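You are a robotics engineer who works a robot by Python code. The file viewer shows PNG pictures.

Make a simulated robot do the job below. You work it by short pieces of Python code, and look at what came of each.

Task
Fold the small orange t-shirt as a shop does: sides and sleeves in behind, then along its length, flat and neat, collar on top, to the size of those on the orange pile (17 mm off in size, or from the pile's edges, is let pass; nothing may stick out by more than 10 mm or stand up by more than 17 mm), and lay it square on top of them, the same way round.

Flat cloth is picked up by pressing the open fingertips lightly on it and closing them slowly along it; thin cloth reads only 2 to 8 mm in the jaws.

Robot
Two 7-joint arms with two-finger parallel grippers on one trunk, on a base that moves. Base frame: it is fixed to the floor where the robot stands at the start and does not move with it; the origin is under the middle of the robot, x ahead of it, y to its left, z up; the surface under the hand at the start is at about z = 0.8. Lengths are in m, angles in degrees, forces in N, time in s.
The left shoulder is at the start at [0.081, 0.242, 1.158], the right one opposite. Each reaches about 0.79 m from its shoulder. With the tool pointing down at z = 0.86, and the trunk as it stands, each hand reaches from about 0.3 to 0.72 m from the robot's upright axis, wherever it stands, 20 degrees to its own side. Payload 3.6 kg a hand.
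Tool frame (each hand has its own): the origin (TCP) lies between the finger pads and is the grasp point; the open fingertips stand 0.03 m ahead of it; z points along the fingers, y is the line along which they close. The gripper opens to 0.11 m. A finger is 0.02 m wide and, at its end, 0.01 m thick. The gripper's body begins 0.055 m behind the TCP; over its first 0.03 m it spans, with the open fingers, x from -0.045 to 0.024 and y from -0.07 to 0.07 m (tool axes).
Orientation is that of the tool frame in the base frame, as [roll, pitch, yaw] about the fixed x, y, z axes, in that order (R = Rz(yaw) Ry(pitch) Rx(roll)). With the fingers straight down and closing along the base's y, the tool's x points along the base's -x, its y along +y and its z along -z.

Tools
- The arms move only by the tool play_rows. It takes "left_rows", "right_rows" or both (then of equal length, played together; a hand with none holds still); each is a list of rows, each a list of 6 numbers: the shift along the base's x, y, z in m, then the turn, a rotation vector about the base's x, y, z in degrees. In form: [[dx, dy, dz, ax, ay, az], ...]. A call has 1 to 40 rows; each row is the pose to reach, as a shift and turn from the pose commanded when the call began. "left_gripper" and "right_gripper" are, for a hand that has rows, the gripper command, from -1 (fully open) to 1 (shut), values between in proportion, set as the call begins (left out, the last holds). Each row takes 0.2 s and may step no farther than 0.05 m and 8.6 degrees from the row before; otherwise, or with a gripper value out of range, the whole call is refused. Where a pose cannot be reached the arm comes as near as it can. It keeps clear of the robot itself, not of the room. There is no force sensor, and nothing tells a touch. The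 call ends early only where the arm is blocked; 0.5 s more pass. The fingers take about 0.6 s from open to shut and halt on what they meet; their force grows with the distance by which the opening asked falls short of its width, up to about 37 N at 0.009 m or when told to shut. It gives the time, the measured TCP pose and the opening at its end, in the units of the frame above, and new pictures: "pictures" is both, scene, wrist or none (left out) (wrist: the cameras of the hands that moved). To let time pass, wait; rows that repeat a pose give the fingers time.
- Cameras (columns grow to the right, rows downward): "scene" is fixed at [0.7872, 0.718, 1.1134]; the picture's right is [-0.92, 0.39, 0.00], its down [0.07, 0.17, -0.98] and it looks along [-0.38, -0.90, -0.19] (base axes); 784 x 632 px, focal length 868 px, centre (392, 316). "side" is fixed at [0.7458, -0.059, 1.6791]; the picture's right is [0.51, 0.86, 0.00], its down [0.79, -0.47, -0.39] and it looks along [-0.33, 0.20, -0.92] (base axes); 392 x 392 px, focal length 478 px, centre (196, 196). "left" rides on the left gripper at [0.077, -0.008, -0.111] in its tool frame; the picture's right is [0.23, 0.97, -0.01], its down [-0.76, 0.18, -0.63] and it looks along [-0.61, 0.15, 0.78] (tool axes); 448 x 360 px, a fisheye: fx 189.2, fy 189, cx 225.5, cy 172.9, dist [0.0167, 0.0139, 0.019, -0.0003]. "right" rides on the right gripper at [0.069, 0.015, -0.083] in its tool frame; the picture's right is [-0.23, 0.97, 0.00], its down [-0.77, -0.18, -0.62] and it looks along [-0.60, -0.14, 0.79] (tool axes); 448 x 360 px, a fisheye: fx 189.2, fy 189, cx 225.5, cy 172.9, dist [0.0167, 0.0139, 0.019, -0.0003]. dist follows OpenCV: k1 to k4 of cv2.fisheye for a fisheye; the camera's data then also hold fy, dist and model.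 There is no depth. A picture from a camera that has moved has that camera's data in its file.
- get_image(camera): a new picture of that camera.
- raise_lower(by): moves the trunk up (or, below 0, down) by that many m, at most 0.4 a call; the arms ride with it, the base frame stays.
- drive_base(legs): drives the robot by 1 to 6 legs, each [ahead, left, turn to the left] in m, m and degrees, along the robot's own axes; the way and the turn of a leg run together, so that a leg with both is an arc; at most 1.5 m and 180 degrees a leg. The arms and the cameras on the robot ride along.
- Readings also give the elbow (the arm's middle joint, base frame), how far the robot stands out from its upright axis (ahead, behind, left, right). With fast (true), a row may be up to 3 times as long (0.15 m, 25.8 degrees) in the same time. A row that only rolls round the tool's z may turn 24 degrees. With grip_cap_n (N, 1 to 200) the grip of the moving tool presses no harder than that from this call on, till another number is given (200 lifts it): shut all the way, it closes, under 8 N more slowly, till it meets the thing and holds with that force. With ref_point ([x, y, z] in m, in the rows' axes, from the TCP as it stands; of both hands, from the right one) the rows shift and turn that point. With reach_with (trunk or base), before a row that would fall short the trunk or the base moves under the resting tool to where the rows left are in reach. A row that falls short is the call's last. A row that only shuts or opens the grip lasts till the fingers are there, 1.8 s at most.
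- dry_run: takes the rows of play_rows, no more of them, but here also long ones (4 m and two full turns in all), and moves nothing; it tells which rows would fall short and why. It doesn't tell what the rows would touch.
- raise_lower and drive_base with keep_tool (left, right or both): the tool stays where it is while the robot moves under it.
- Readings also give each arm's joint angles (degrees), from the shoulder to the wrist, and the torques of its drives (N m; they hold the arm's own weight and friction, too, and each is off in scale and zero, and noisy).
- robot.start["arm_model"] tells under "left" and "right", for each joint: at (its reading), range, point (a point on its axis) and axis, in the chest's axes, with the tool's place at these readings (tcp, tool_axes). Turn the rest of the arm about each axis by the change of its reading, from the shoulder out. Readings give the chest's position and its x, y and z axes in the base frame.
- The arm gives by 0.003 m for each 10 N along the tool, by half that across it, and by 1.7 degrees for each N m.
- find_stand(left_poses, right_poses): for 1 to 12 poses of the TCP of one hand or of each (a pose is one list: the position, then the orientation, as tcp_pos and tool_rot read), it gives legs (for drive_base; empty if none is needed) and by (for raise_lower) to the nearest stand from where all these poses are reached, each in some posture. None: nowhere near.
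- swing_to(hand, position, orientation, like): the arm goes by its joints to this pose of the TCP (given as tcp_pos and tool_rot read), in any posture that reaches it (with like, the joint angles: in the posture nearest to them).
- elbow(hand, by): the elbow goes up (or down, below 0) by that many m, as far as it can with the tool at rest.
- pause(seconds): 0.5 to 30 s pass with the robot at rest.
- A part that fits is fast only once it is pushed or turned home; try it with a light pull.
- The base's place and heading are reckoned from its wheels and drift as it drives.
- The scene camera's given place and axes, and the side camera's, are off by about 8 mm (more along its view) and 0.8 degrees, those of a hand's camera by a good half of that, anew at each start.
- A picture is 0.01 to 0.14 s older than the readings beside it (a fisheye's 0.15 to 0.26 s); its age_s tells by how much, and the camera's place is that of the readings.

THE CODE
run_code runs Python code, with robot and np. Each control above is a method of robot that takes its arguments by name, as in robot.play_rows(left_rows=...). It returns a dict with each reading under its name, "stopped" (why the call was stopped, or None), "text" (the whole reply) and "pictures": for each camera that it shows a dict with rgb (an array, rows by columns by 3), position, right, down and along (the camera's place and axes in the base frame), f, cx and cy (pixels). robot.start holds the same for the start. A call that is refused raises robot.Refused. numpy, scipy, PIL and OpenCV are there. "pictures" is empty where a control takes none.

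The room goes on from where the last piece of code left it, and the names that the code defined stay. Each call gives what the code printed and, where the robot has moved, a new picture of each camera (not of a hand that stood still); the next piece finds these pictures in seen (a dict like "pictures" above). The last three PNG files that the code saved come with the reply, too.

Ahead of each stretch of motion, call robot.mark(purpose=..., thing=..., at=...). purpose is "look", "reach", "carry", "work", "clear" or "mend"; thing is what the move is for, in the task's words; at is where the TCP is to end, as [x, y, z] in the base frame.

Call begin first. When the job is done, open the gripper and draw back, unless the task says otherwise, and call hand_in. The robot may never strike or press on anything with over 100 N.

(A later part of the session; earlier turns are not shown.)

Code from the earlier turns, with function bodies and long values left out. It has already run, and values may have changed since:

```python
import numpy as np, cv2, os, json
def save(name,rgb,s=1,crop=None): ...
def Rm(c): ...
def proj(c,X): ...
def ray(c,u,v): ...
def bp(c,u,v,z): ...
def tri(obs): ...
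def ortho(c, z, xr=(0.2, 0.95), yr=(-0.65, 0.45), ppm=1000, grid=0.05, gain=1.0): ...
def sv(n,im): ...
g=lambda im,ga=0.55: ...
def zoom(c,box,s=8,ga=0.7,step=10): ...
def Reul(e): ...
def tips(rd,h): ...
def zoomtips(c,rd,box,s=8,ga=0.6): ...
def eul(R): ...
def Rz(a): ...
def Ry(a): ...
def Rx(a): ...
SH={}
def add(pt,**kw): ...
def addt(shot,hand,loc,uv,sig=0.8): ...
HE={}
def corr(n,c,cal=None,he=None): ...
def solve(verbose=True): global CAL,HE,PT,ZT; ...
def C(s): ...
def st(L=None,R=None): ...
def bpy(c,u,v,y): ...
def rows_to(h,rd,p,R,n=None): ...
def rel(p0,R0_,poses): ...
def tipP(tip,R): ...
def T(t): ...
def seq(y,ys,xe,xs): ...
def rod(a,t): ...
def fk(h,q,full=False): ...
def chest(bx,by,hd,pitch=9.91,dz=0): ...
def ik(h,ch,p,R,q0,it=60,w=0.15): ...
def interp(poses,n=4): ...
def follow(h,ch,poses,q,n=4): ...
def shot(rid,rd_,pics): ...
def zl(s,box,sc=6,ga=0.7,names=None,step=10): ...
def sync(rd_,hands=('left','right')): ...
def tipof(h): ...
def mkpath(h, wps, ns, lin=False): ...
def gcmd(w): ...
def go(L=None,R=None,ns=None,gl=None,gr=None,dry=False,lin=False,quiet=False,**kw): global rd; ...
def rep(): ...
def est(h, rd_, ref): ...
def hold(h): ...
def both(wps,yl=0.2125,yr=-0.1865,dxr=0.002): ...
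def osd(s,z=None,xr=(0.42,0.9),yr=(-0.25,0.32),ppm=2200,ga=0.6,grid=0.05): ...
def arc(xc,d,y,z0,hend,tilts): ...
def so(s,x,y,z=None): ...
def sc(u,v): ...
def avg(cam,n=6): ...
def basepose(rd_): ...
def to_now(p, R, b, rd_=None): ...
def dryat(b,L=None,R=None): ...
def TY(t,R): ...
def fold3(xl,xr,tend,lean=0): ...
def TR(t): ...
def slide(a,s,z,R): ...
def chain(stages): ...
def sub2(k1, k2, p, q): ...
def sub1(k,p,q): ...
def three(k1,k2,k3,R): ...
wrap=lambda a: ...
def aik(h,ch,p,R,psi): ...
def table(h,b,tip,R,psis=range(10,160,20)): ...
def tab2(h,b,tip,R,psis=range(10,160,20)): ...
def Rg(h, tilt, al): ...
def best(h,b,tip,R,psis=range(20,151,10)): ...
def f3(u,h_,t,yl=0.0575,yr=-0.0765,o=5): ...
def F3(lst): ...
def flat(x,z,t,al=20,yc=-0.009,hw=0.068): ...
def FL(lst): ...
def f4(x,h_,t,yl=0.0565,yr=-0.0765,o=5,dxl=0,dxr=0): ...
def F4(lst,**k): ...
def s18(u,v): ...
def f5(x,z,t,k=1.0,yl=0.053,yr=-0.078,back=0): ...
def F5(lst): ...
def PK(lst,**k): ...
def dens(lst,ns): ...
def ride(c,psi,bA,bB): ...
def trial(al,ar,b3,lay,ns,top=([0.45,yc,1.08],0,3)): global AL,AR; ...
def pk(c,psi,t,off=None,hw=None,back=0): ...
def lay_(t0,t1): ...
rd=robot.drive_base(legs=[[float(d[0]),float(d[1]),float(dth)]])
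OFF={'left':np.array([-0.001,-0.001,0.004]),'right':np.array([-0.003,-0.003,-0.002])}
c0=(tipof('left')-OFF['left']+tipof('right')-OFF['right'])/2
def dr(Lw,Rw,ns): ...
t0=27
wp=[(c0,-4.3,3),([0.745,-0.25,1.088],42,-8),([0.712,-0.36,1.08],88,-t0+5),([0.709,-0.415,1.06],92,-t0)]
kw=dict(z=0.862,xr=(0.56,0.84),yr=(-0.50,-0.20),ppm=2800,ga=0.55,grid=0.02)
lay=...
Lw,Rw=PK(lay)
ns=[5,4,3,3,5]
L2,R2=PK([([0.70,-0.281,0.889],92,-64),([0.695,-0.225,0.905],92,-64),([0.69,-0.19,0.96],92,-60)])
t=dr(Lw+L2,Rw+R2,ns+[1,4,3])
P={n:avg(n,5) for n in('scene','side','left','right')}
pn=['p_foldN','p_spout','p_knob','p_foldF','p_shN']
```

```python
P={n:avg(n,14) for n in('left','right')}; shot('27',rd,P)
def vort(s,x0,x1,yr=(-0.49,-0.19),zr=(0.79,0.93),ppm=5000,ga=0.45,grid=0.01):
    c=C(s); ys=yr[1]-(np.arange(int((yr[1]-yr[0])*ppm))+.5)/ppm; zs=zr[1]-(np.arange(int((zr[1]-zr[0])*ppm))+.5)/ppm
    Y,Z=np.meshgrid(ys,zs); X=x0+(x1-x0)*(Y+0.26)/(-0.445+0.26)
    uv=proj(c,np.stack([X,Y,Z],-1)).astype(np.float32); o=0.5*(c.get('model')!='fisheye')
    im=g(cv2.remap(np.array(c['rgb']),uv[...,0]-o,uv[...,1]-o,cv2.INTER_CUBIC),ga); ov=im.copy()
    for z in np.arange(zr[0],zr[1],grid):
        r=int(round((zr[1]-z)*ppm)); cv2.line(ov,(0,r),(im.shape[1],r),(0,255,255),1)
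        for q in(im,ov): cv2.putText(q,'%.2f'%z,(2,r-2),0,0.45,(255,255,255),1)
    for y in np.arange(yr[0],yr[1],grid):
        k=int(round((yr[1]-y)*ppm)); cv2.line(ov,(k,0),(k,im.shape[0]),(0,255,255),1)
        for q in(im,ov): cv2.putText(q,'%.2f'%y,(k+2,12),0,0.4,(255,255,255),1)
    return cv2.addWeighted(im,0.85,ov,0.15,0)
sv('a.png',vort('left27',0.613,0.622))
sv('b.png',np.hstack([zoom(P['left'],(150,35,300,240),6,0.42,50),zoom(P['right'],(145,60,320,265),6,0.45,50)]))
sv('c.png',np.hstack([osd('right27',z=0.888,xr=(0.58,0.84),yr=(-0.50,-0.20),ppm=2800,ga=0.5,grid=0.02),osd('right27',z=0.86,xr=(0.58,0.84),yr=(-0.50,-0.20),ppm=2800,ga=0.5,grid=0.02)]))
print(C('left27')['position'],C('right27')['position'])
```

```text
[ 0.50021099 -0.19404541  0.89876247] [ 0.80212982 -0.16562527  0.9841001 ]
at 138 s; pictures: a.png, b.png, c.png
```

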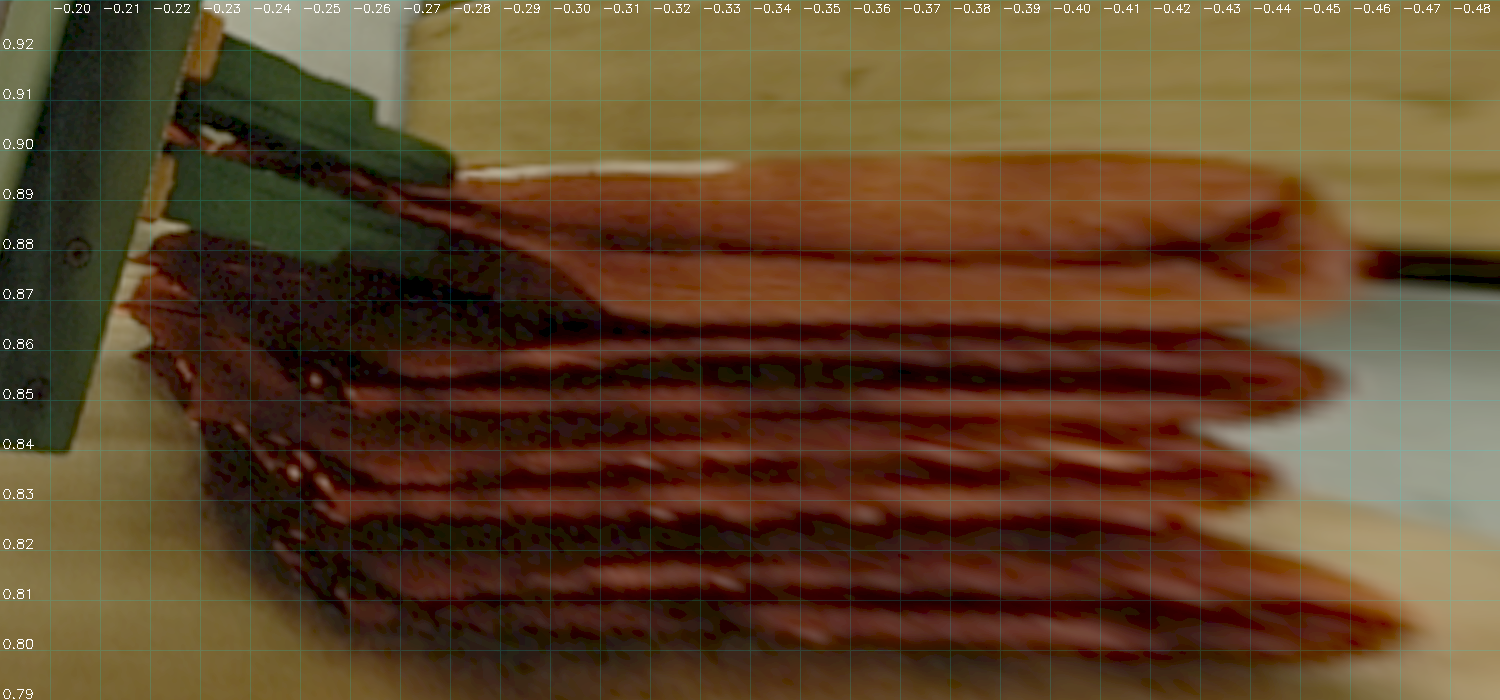

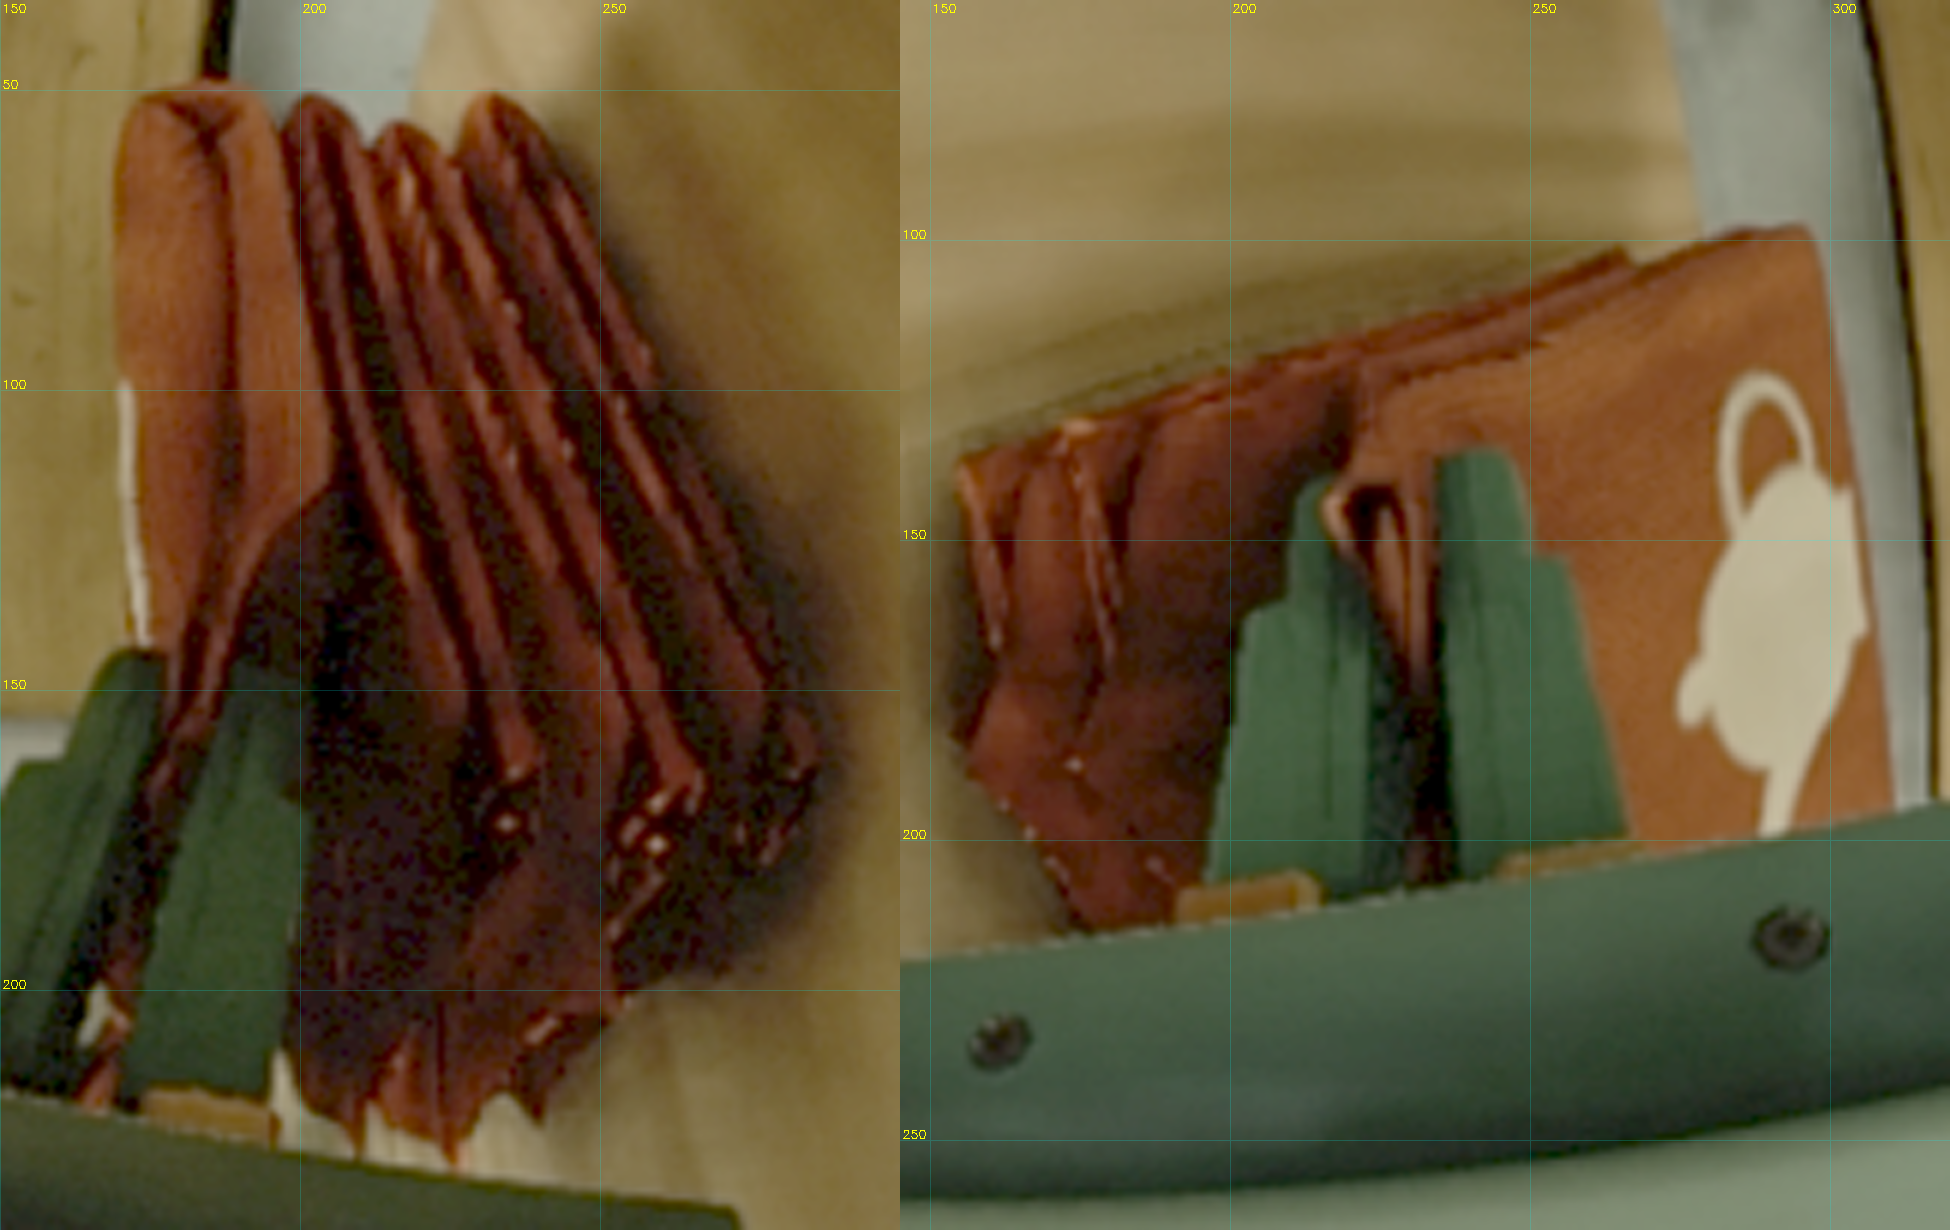

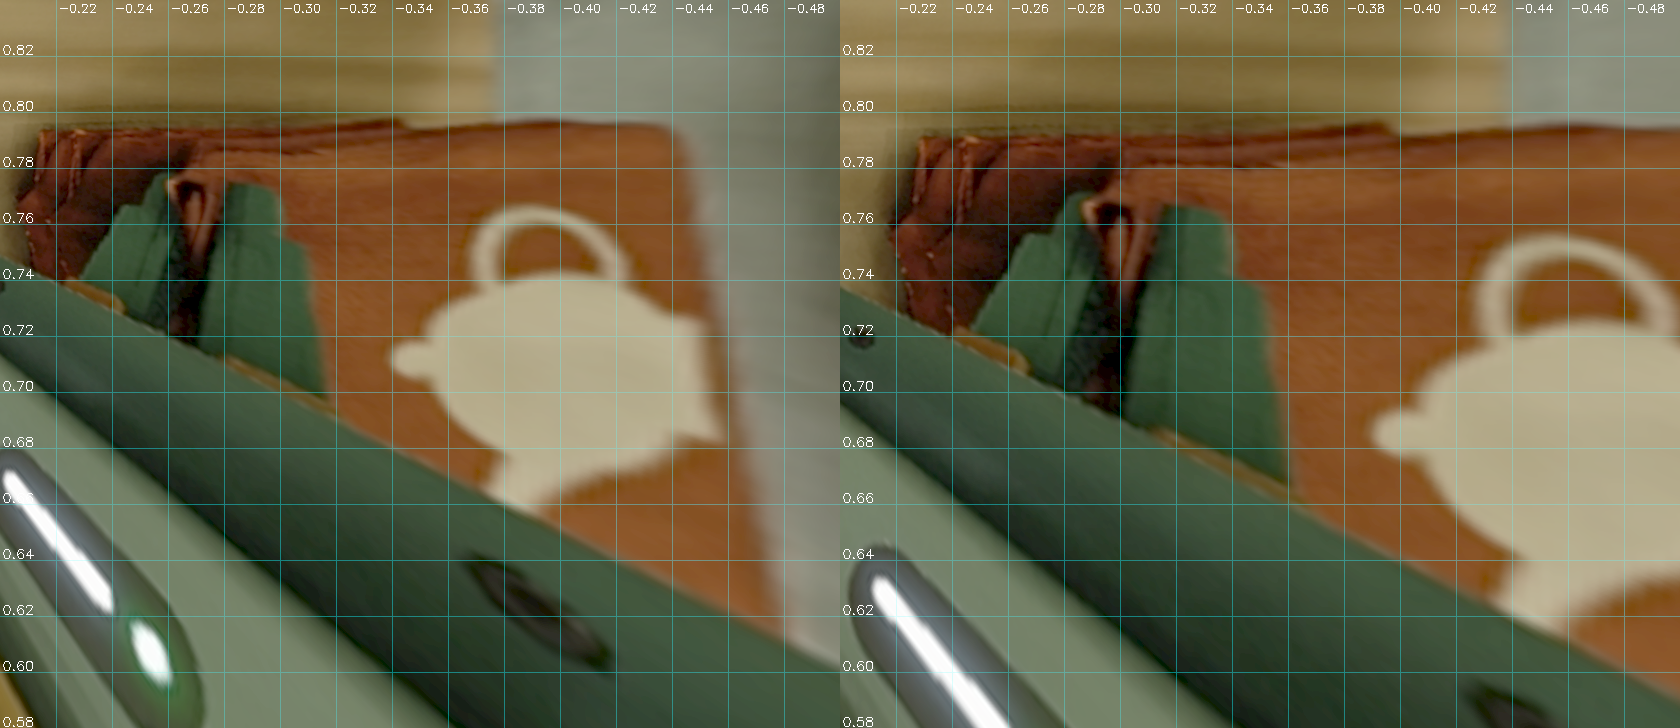

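```python
rel_=[([0.7005,-0.281,0.8905],92,-64),([0.7005,-0.280,0.8905],92,-64),([0.692,-0.222,0.897],92,-64),([0.688,-0.195,0.94],92,-60),([0.688,-0.19,1.02],92,-48)]
Lw,Rw=PK(rel_); ns=[1,2,7,3,4]
t=dr(Lw,Rw,ns); print(t)
assert t=='every row is in reach'
robot.mark(purpose='clear',thing='small orange t-shirt',at=[0.68,-0.169,1.04])
go(Lw,Rw,ns,gl=0.026,gr=0.026)
P={n:avg(n,10) for n in('scene','side','left','right')}
shot('28',rd,P)
for h in('left','right'): HE[('28',h)]=-OFF[h]
sv('a.png',zoom(P['scene'],(0,280,260,450),6,0.55,50))
sv('b.png',np.hstack([zl('left28',(0,0,448,360),2,0.55,[],50),zl('right28',(0,0,448,360),2,0.55,[],50)]))
```

```text
every row is in reach
t 141.8 chest [0.2397, -0.0968, 1.1602] []
left tip [ 0.6196 -0.1927  1.0244] dev mm [-1.1  0.6  0.5] rot [0.1 0.1 0.3] w 0.0262 q [ 97.  33. -92. 129.  54. -53. 148.] tq [8.35, -0.8, 10.45, -0.49, -0.61, 0.22, 0.07] el [0.56 0.27 1.14]
right tip [ 0.7512 -0.19    1.018 ] dev mm [-0.4  0.7 -0. ] rot [-0.1 -0.2  0.1] w 0.0256 q [ 111.   -3. -100.   70.  128. -143.  -68.] tq [15.51, 1.1, 6.88, -2.87, -0.34, -0.63, -0.09] el [ 0.55 -0.31  1.21]
at 142 s; pictures: scene, right, left, side, a.png, b.png
```

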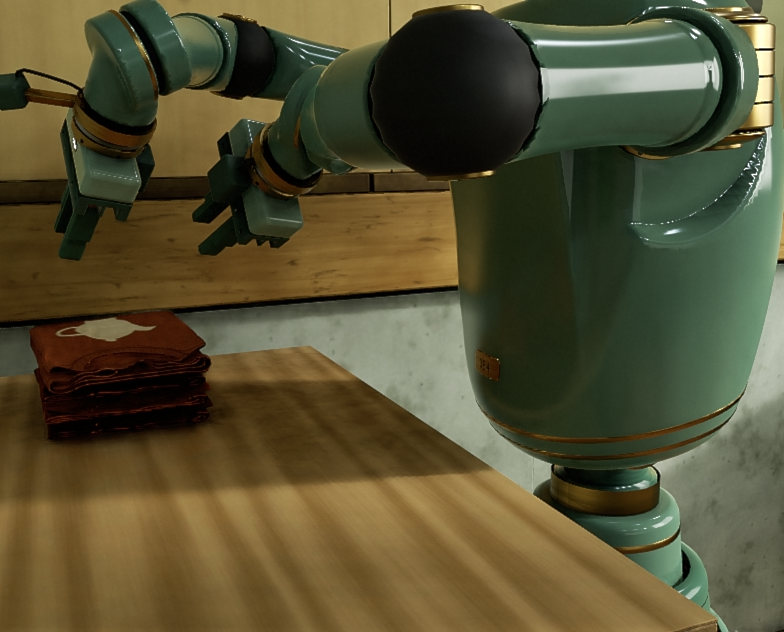

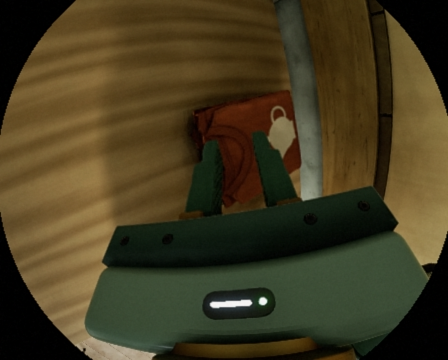

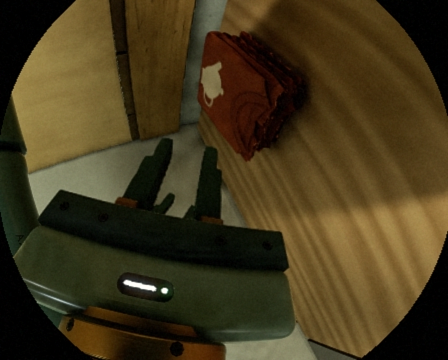

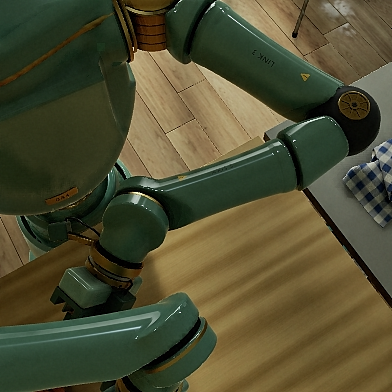

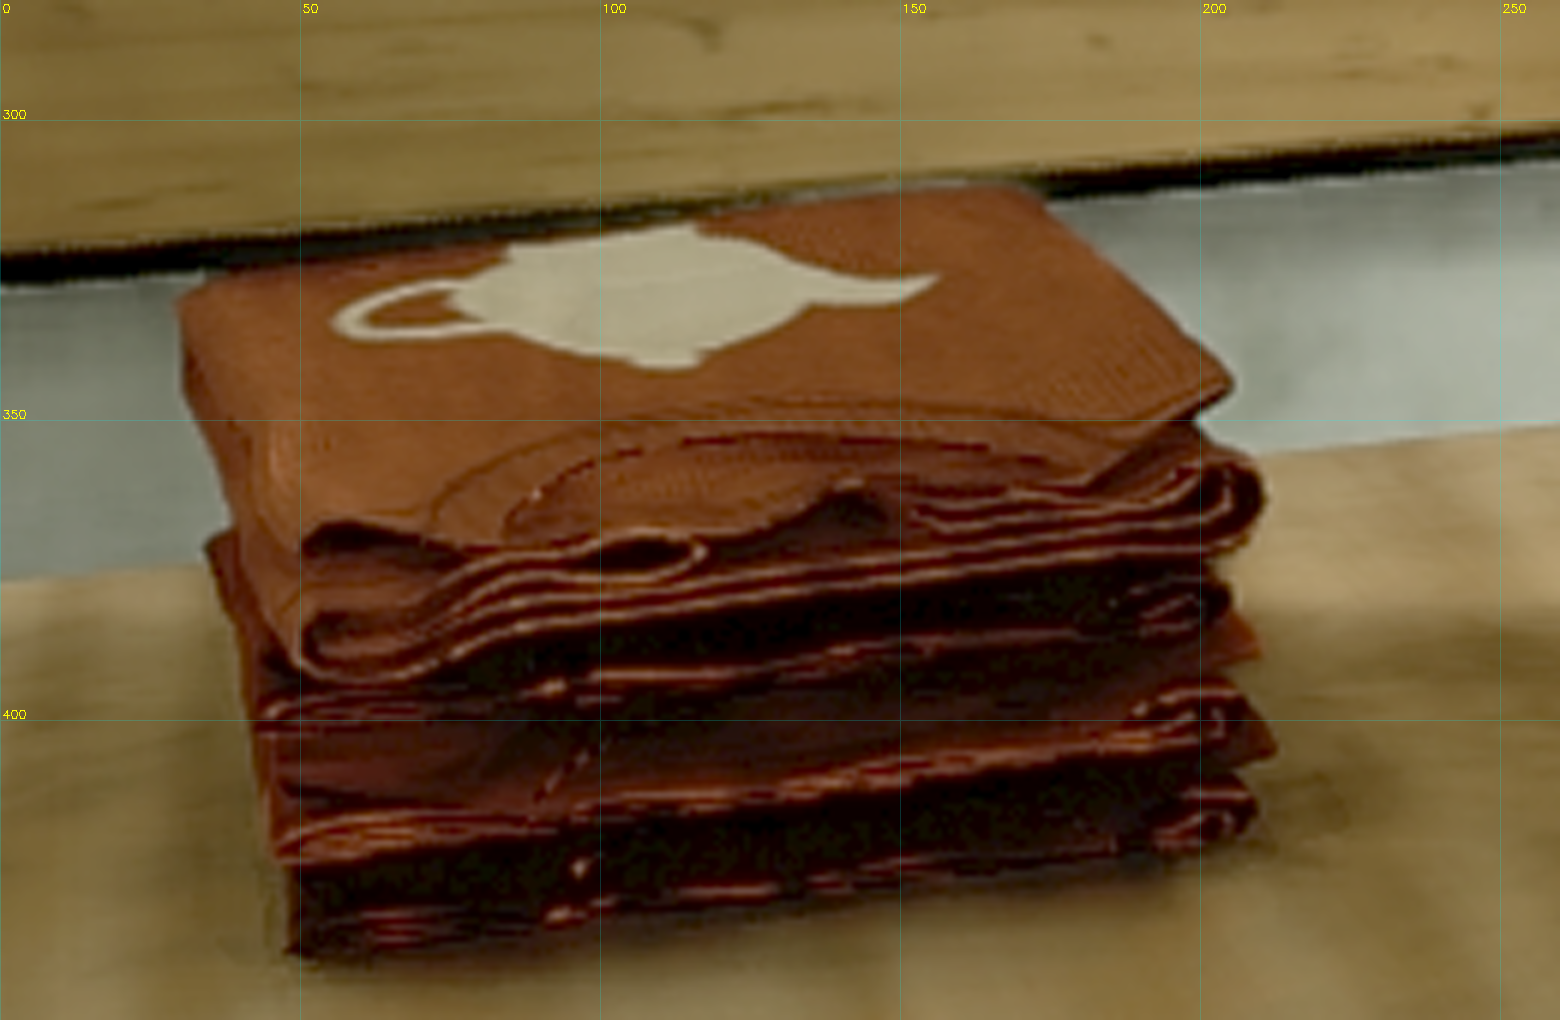

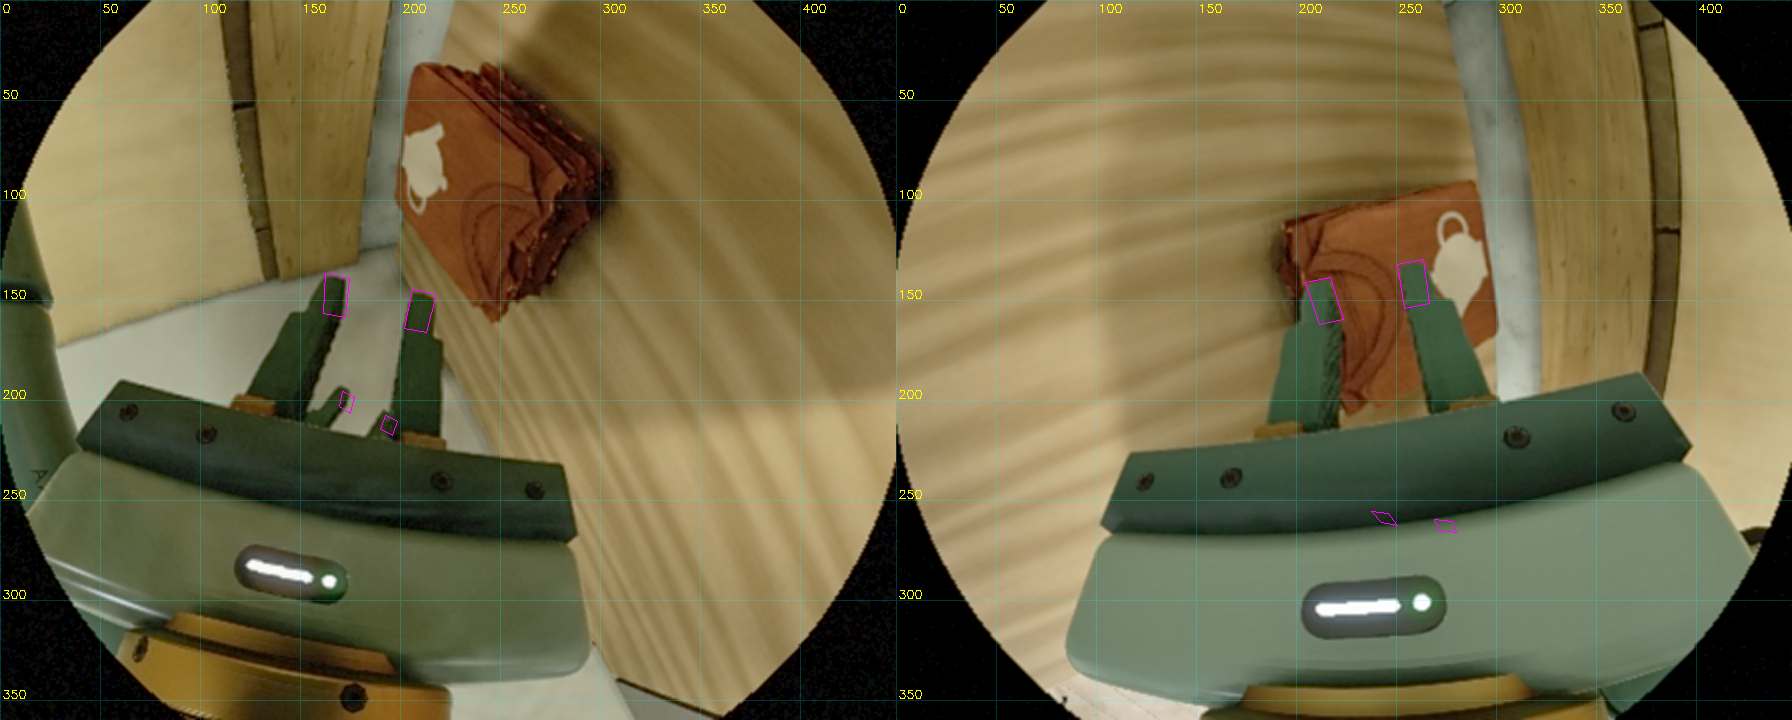

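```python
P={n:avg(n,24) for n in('scene','left','right')}; shot('28',rd,P)
sv('a.png',np.hstack([zoom(P['left'],(190,20,315,170),8,0.5,10),zoom(P['right'],(180,75,305,225),8,0.5,10)]))
kw=dict(xr=(0.58,0.82),yr=(-0.49,-0.19),ppm=3000,ga=0.5,grid=0.02)
sv('b.png',np.hstack([osd('left28',z=0.885,**kw),osd('right28',z=0.885,**kw)]))
sv('c.png',zoom(P['scene'],(20,300,220,445),9,0.55,10))
print(C('left28')['position'],C('right28')['position'])
```

```text
[ 0.48878192 -0.11019572  1.0633448 ] [ 0.78962591 -0.10481815  1.13860201]
at 142 s; pictures: a.png, b.png, c.png
```

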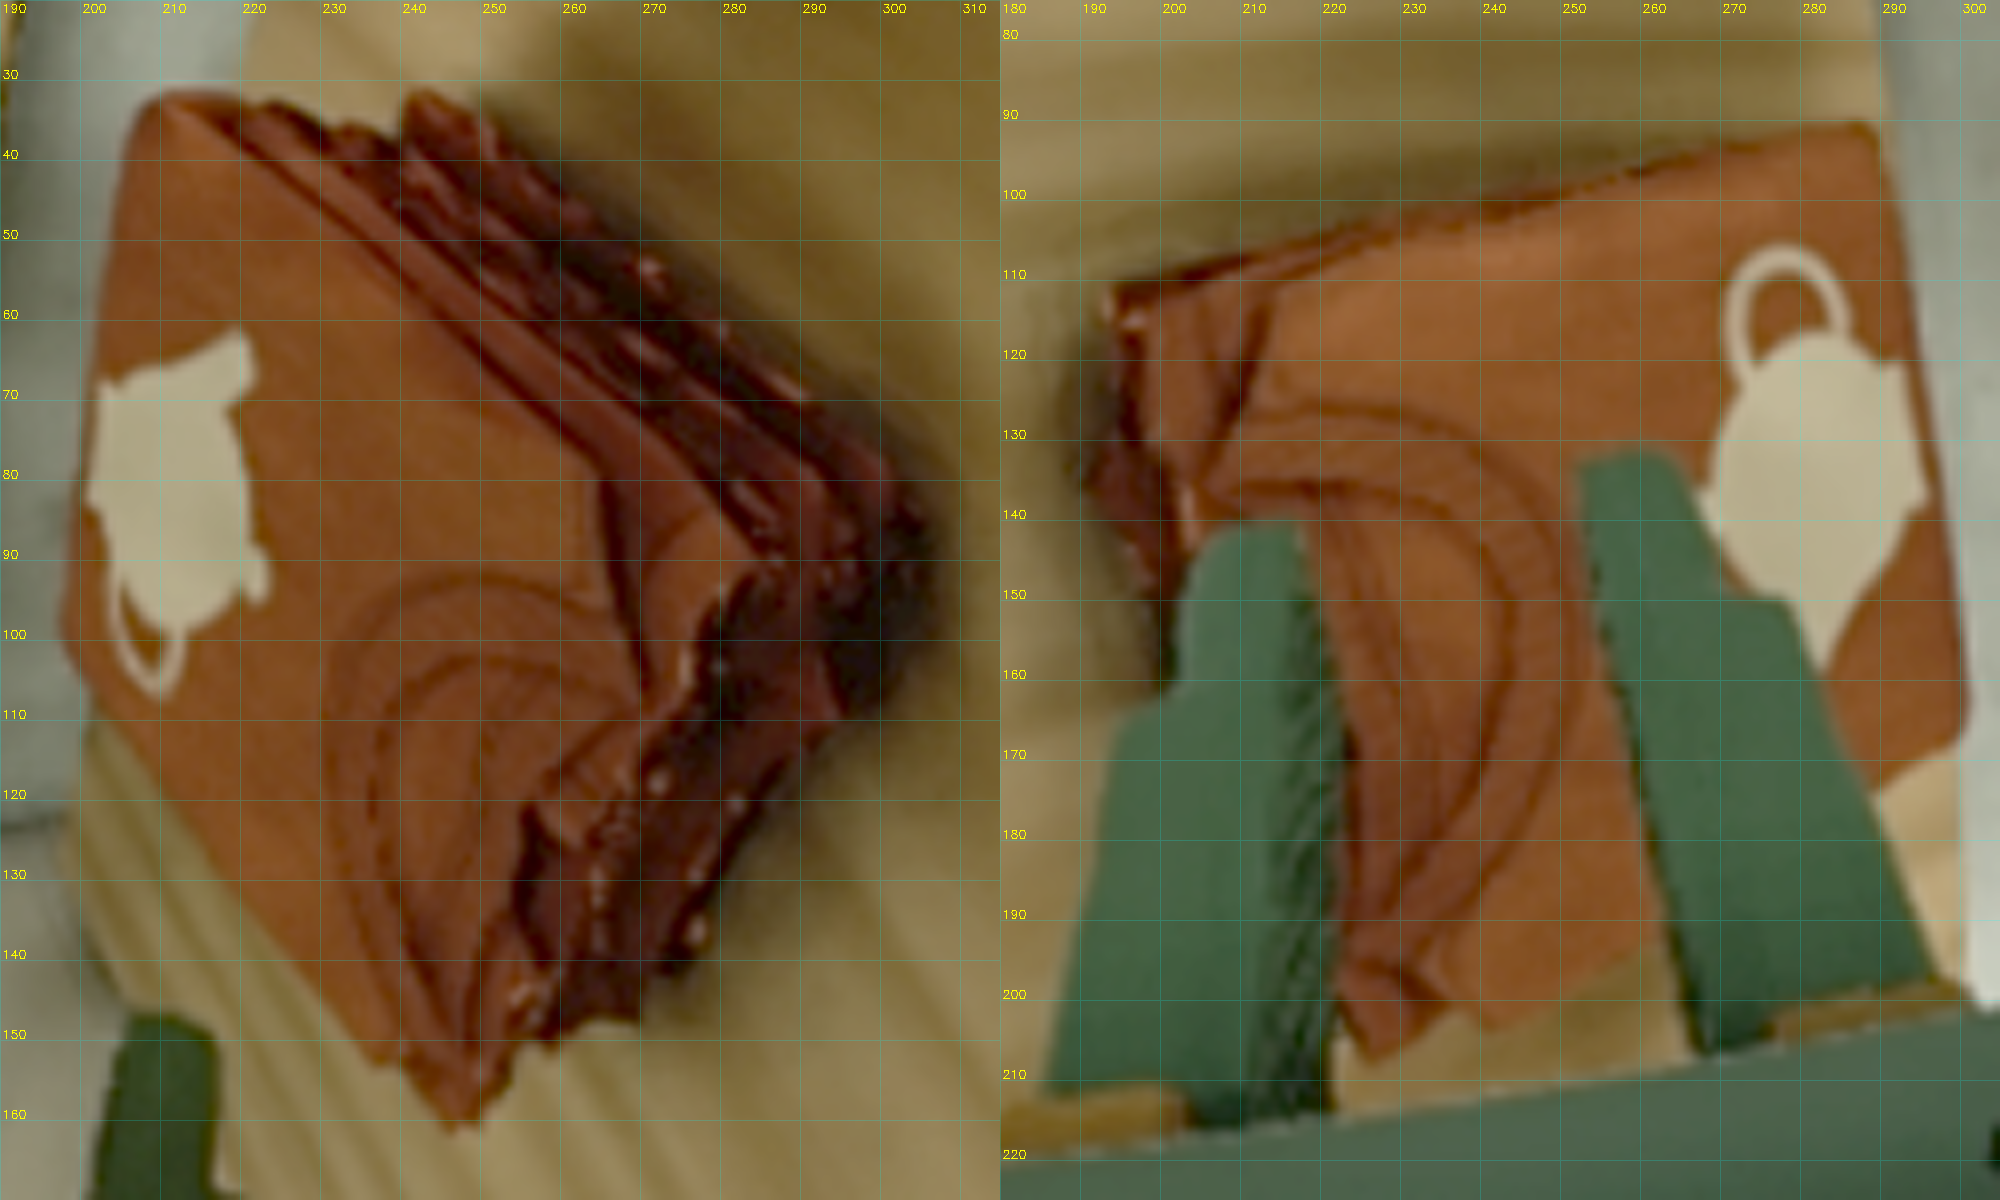

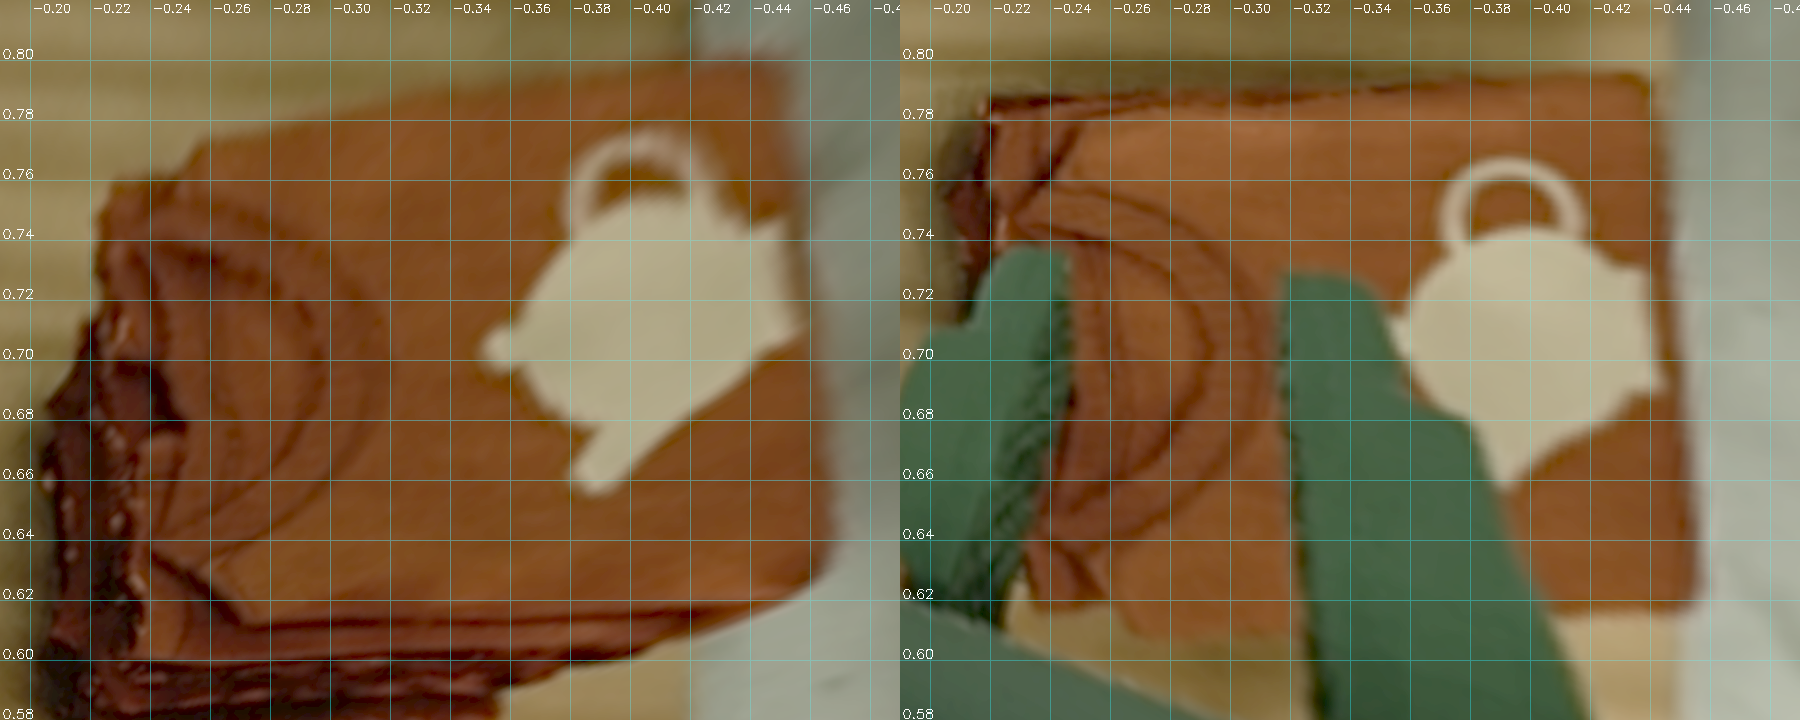

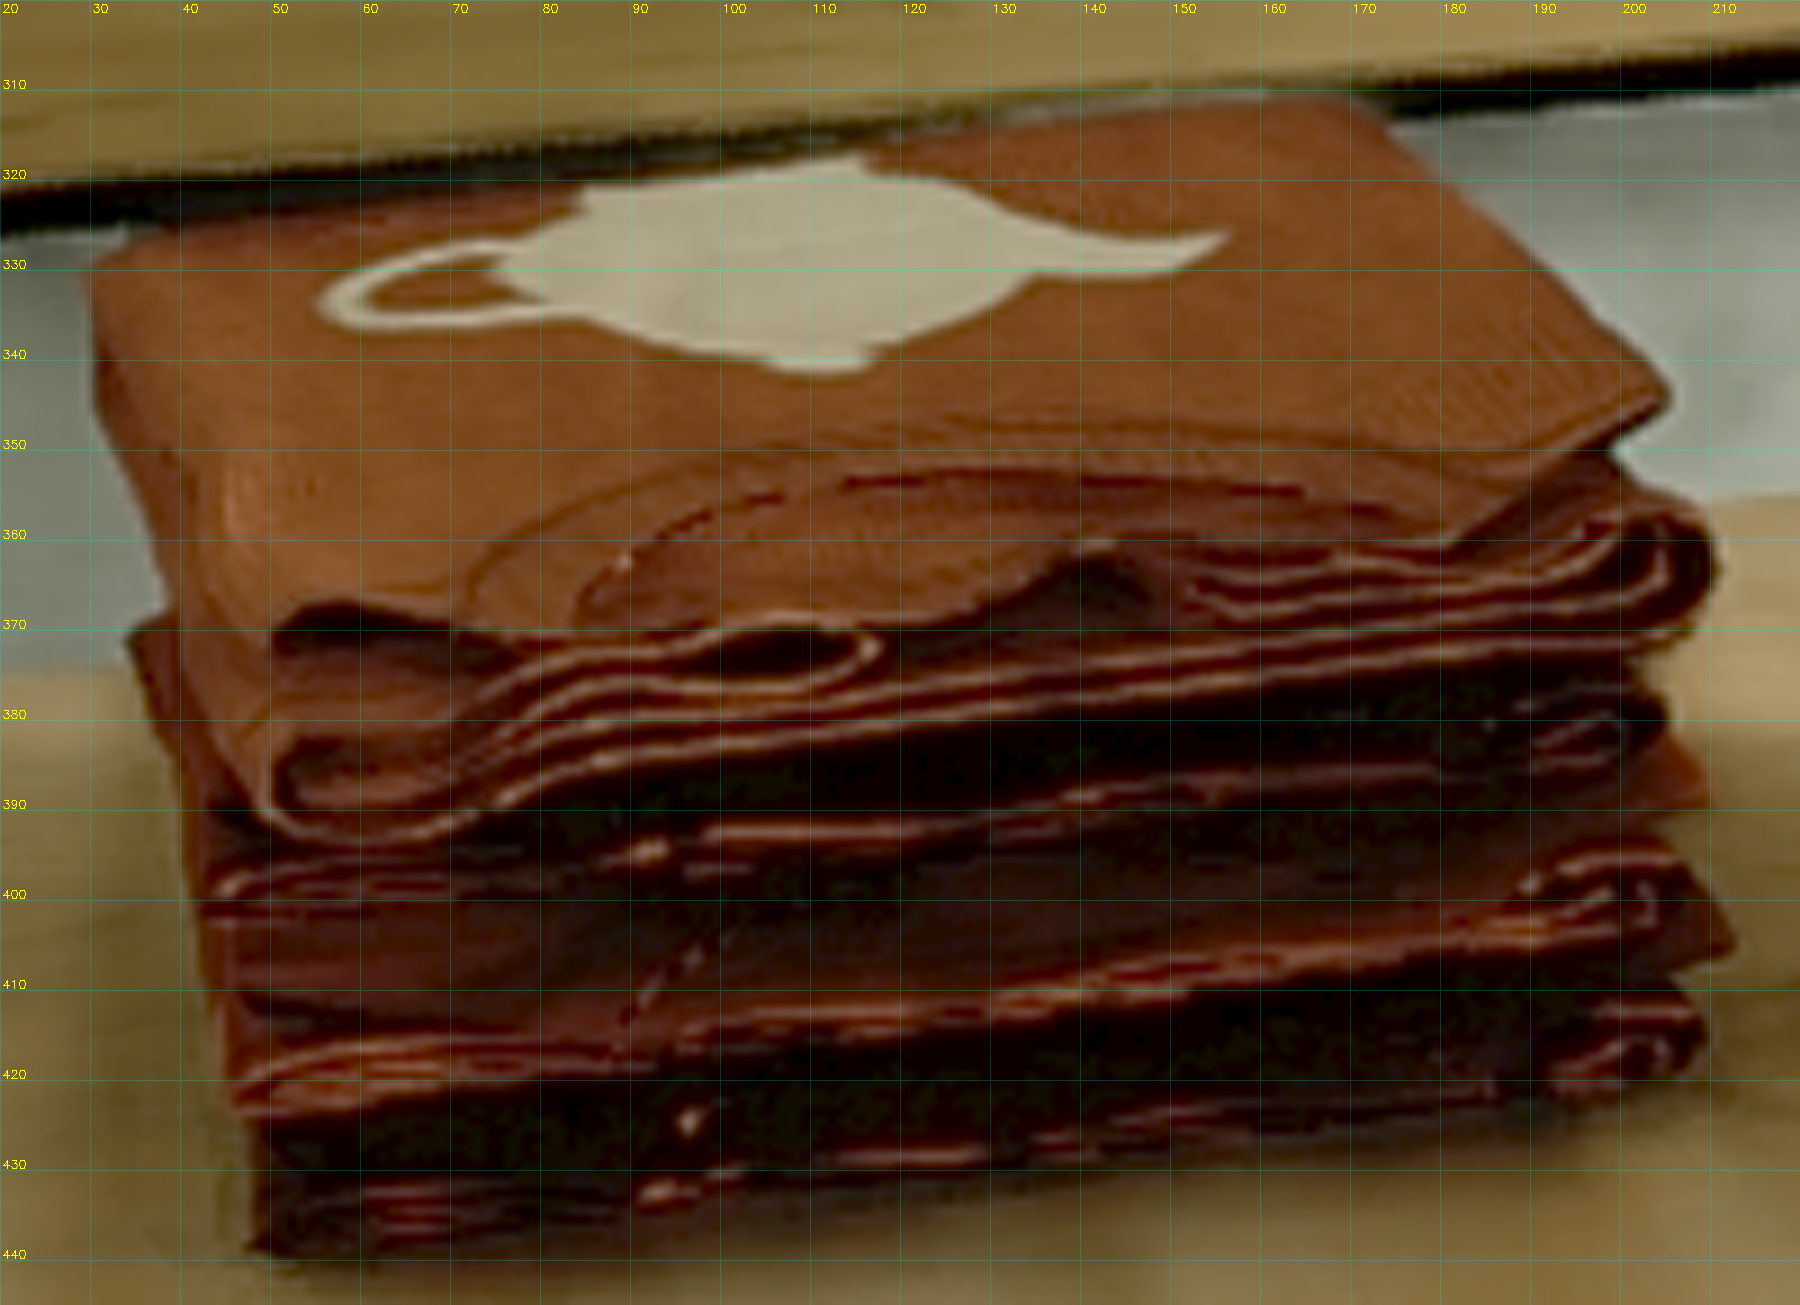

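```python
cs,cl,cr=C('scene28'),C('left28'),C('right28')
pts={'shoulderB':((205,344),(264.5,79),(242,204)),'collarB':((181,360.5),(271,108),(223,196)),'collarA':((82,371),None,(205,137)),
'shoulderA':((50,371),(237,153),(214,111)),'hemB':((209,361),(285,90),(226,208)),'hemA':((49,386),(247,161),(198,114)),
'spout':((156.5,326),(220,62),(283,159)),'knob':((111,341.5),(223.5,92.5),(267.5,137)),'handle':((55.5,334),(210,107),(278,105.5)),
'potbaseB':((115,317.5),(202.5,67.5),(296,137.5)),'potbaseA':((85,320.5),(200.5,84),(292.5,120)),
'foldB':((170,312),(208,33),(300,167)),'foldA':((30,329),(198,100),(289,91)),'neck front':((124,352),(237,120),(244,156))}
for k,o in pts.items():
    ob=[(c,u[0]-(0 if c is cs else .5),u[1]-(0 if c is cs else .5)) for c,u in zip((cs,cl,cr),o) if u]
    X,e=tri(ob); print(k.ljust(10),X.round(4),[tuple(map(float,a)) for a in e])
print('pile hemA',tri([(cs,44,399),(cr,193,112)]))
# top surface heights along the silhouette in the left picture 27
sv('a.png',vort('left28',0.613,0.622,zr=(0.79,0.93)))
```

```text
shoulderB  [ 0.6111 -0.2682  0.889 ] [(2.0, 0.3), (-0.2, 1.2), (0.5, -0.6)]
collarB    [ 0.6414 -0.2395  0.8807] [(3.8, -0.8), (0.8, 1.9), (0.9, -2.0)]
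collarA    [ 0.7472 -0.2275  0.883 ] [(1.8, -0.5), (-0.5, -1.1)]
shoulderA  [ 0.7797 -0.2581  0.8785] [(-0.0, 0.2), (1.0, 0.9), (1.7, -0.0)]
hemB       [ 0.6105 -0.242   0.8742] [(3.7, 0.9), (-1.3, 1.8), (0.5, -0.9)]
hemA       [ 0.7812 -0.2354  0.8676] [(1.0, 0.6), (0.7, 1.2), (1.8, -0.5)]
spout      [ 0.6541 -0.3877  0.8889] [(-2.5, 2.0), (-0.8, -0.1), (0.3, 1.7)]
knob       [ 0.7091 -0.3602  0.8803] [(-0.5, 1.9), (-0.6, 0.5), (0.6, 0.9)]
handle     [ 0.7682 -0.3868  0.8898] [(0.9, 1.9), (-2.2, -0.1), (-1.4, 0.1)]
potbaseB   [ 0.6944 -0.4318  0.8965] [(1.5, 1.0), (0.2, 0.8), (0.9, -0.2)]
potbaseA   [ 0.7325 -0.4248  0.8972] [(0.2, 1.0), (0.3, 0.6), (1.0, 0.3)]
foldB      [ 0.6223 -0.4426  0.8948] [(2.8, 1.6), (-0.1, 1.5), (1.2, -0.3)]
foldA      [ 0.7946 -0.4398  0.8881] [(2.3, 1.8), (0.2, 0.9), (1.4, -0.6)]
neck front [ 0.7008 -0.2827  0.8914] [(-0.1, -4.7), (1.3, -1.7), (-2.4, -1.5)]
pile hemA (array([ 0.78640244, -0.22999019,  0.85661052]), [array([ 1.7, -0.3]), array([-0.3, -0.9])])
at 142 s; pictures: a.png
```

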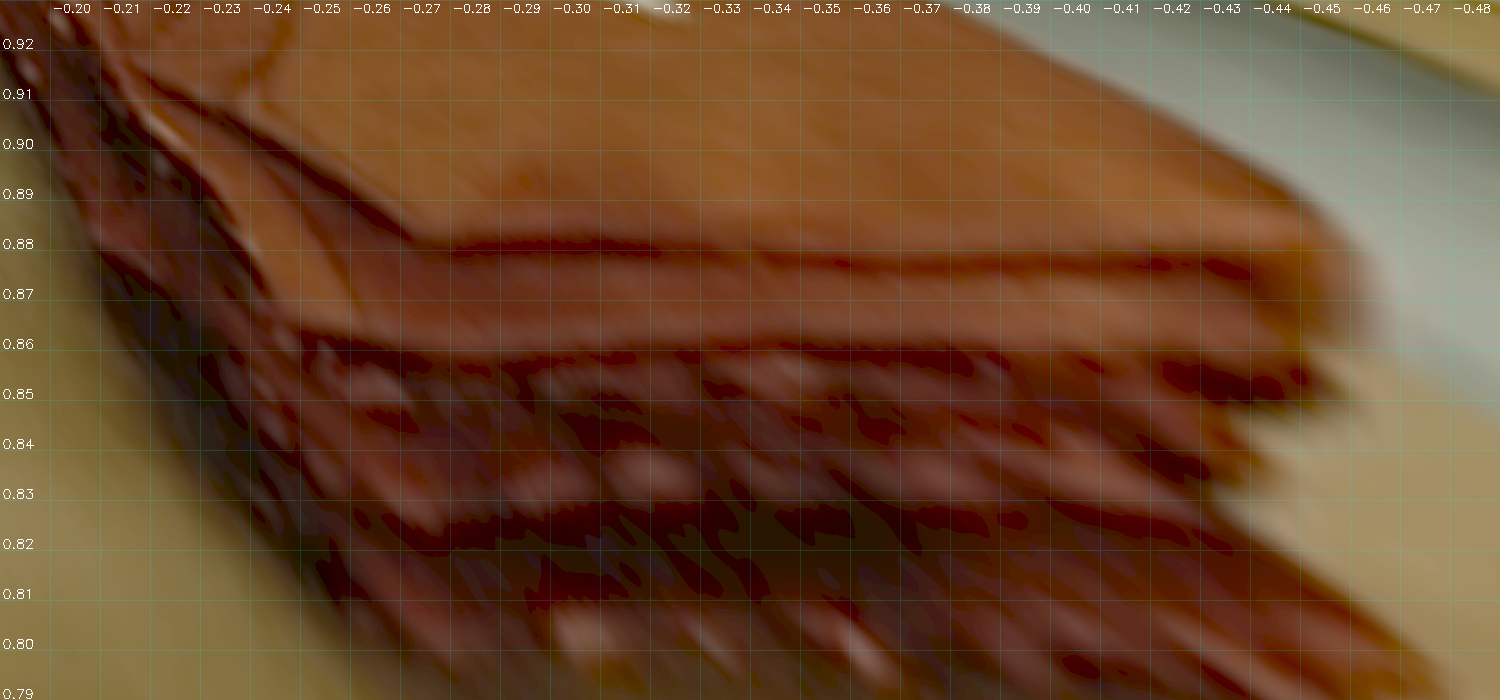

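```python
Lw,Rw=PK([([0.665,-0.11,1.05],80,-38)]); ns=[6]
t=dr(Lw,Rw,ns); print(t)
assert t=='every row is in reach'
robot.mark(purpose='clear',thing='small orange t-shirt',at=[0.66,-0.092,1.073])
go(Lw,Rw,ns,gl=0.11,gr=0.11)
P={n:avg(n,10) for n in('scene','left','right')}
shot('29',rd,P)
for h in('left','right'): HE[('29',h)]=-OFF[h]
sv('a.png',np.vstack([zoom(SH['scene28'][1],(0,295,260,445),5,0.55,50),zoom(P['scene'],(0,295,260,445),5,0.55,50)]))
kw=dict(xr=(0.58,0.82),yr=(-0.49,-0.19),ppm=3000,ga=0.5,grid=0.02)
sv('b.png',np.hstack([osd('left29',z=0.885,**kw),osd('right29',z=0.885,**kw)]))
sv('c.png',np.hstack([g(SH['scene0'][1]['rgb'],0.7),g(P['scene']['rgb'],0.7)]))
```

```text
every row is in reach
t 143.5 chest [0.2396, -0.097, 1.1612] []
left tip [ 0.5983 -0.0999  1.0548] dev mm [-0.2 -0.4  0.7] rot [-0.2 -0.1  0. ] w 0.1098 q [ 117.   50. -101.  134.   92.  -40.  106.] tq [7.33, -1.15, 9.6, -2.21, -0.33, 0.48, 0.08] el [0.5  0.35 1.22]
right tip [ 0.7273 -0.1242  1.0483] dev mm [-0.3  0.4  0.2] rot [-0.1 -0.2  0. ] w 0.1098 q [ 116.  -13. -100.   57.  142. -140.  -59.] tq [14.51, 3.54, 6.39, -3.16, -0.36, -0.32, -0.14] el [ 0.54 -0.26  1.24]
at 143 s; pictures: scene, right, left, side, a.png, b.png, c.png
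```

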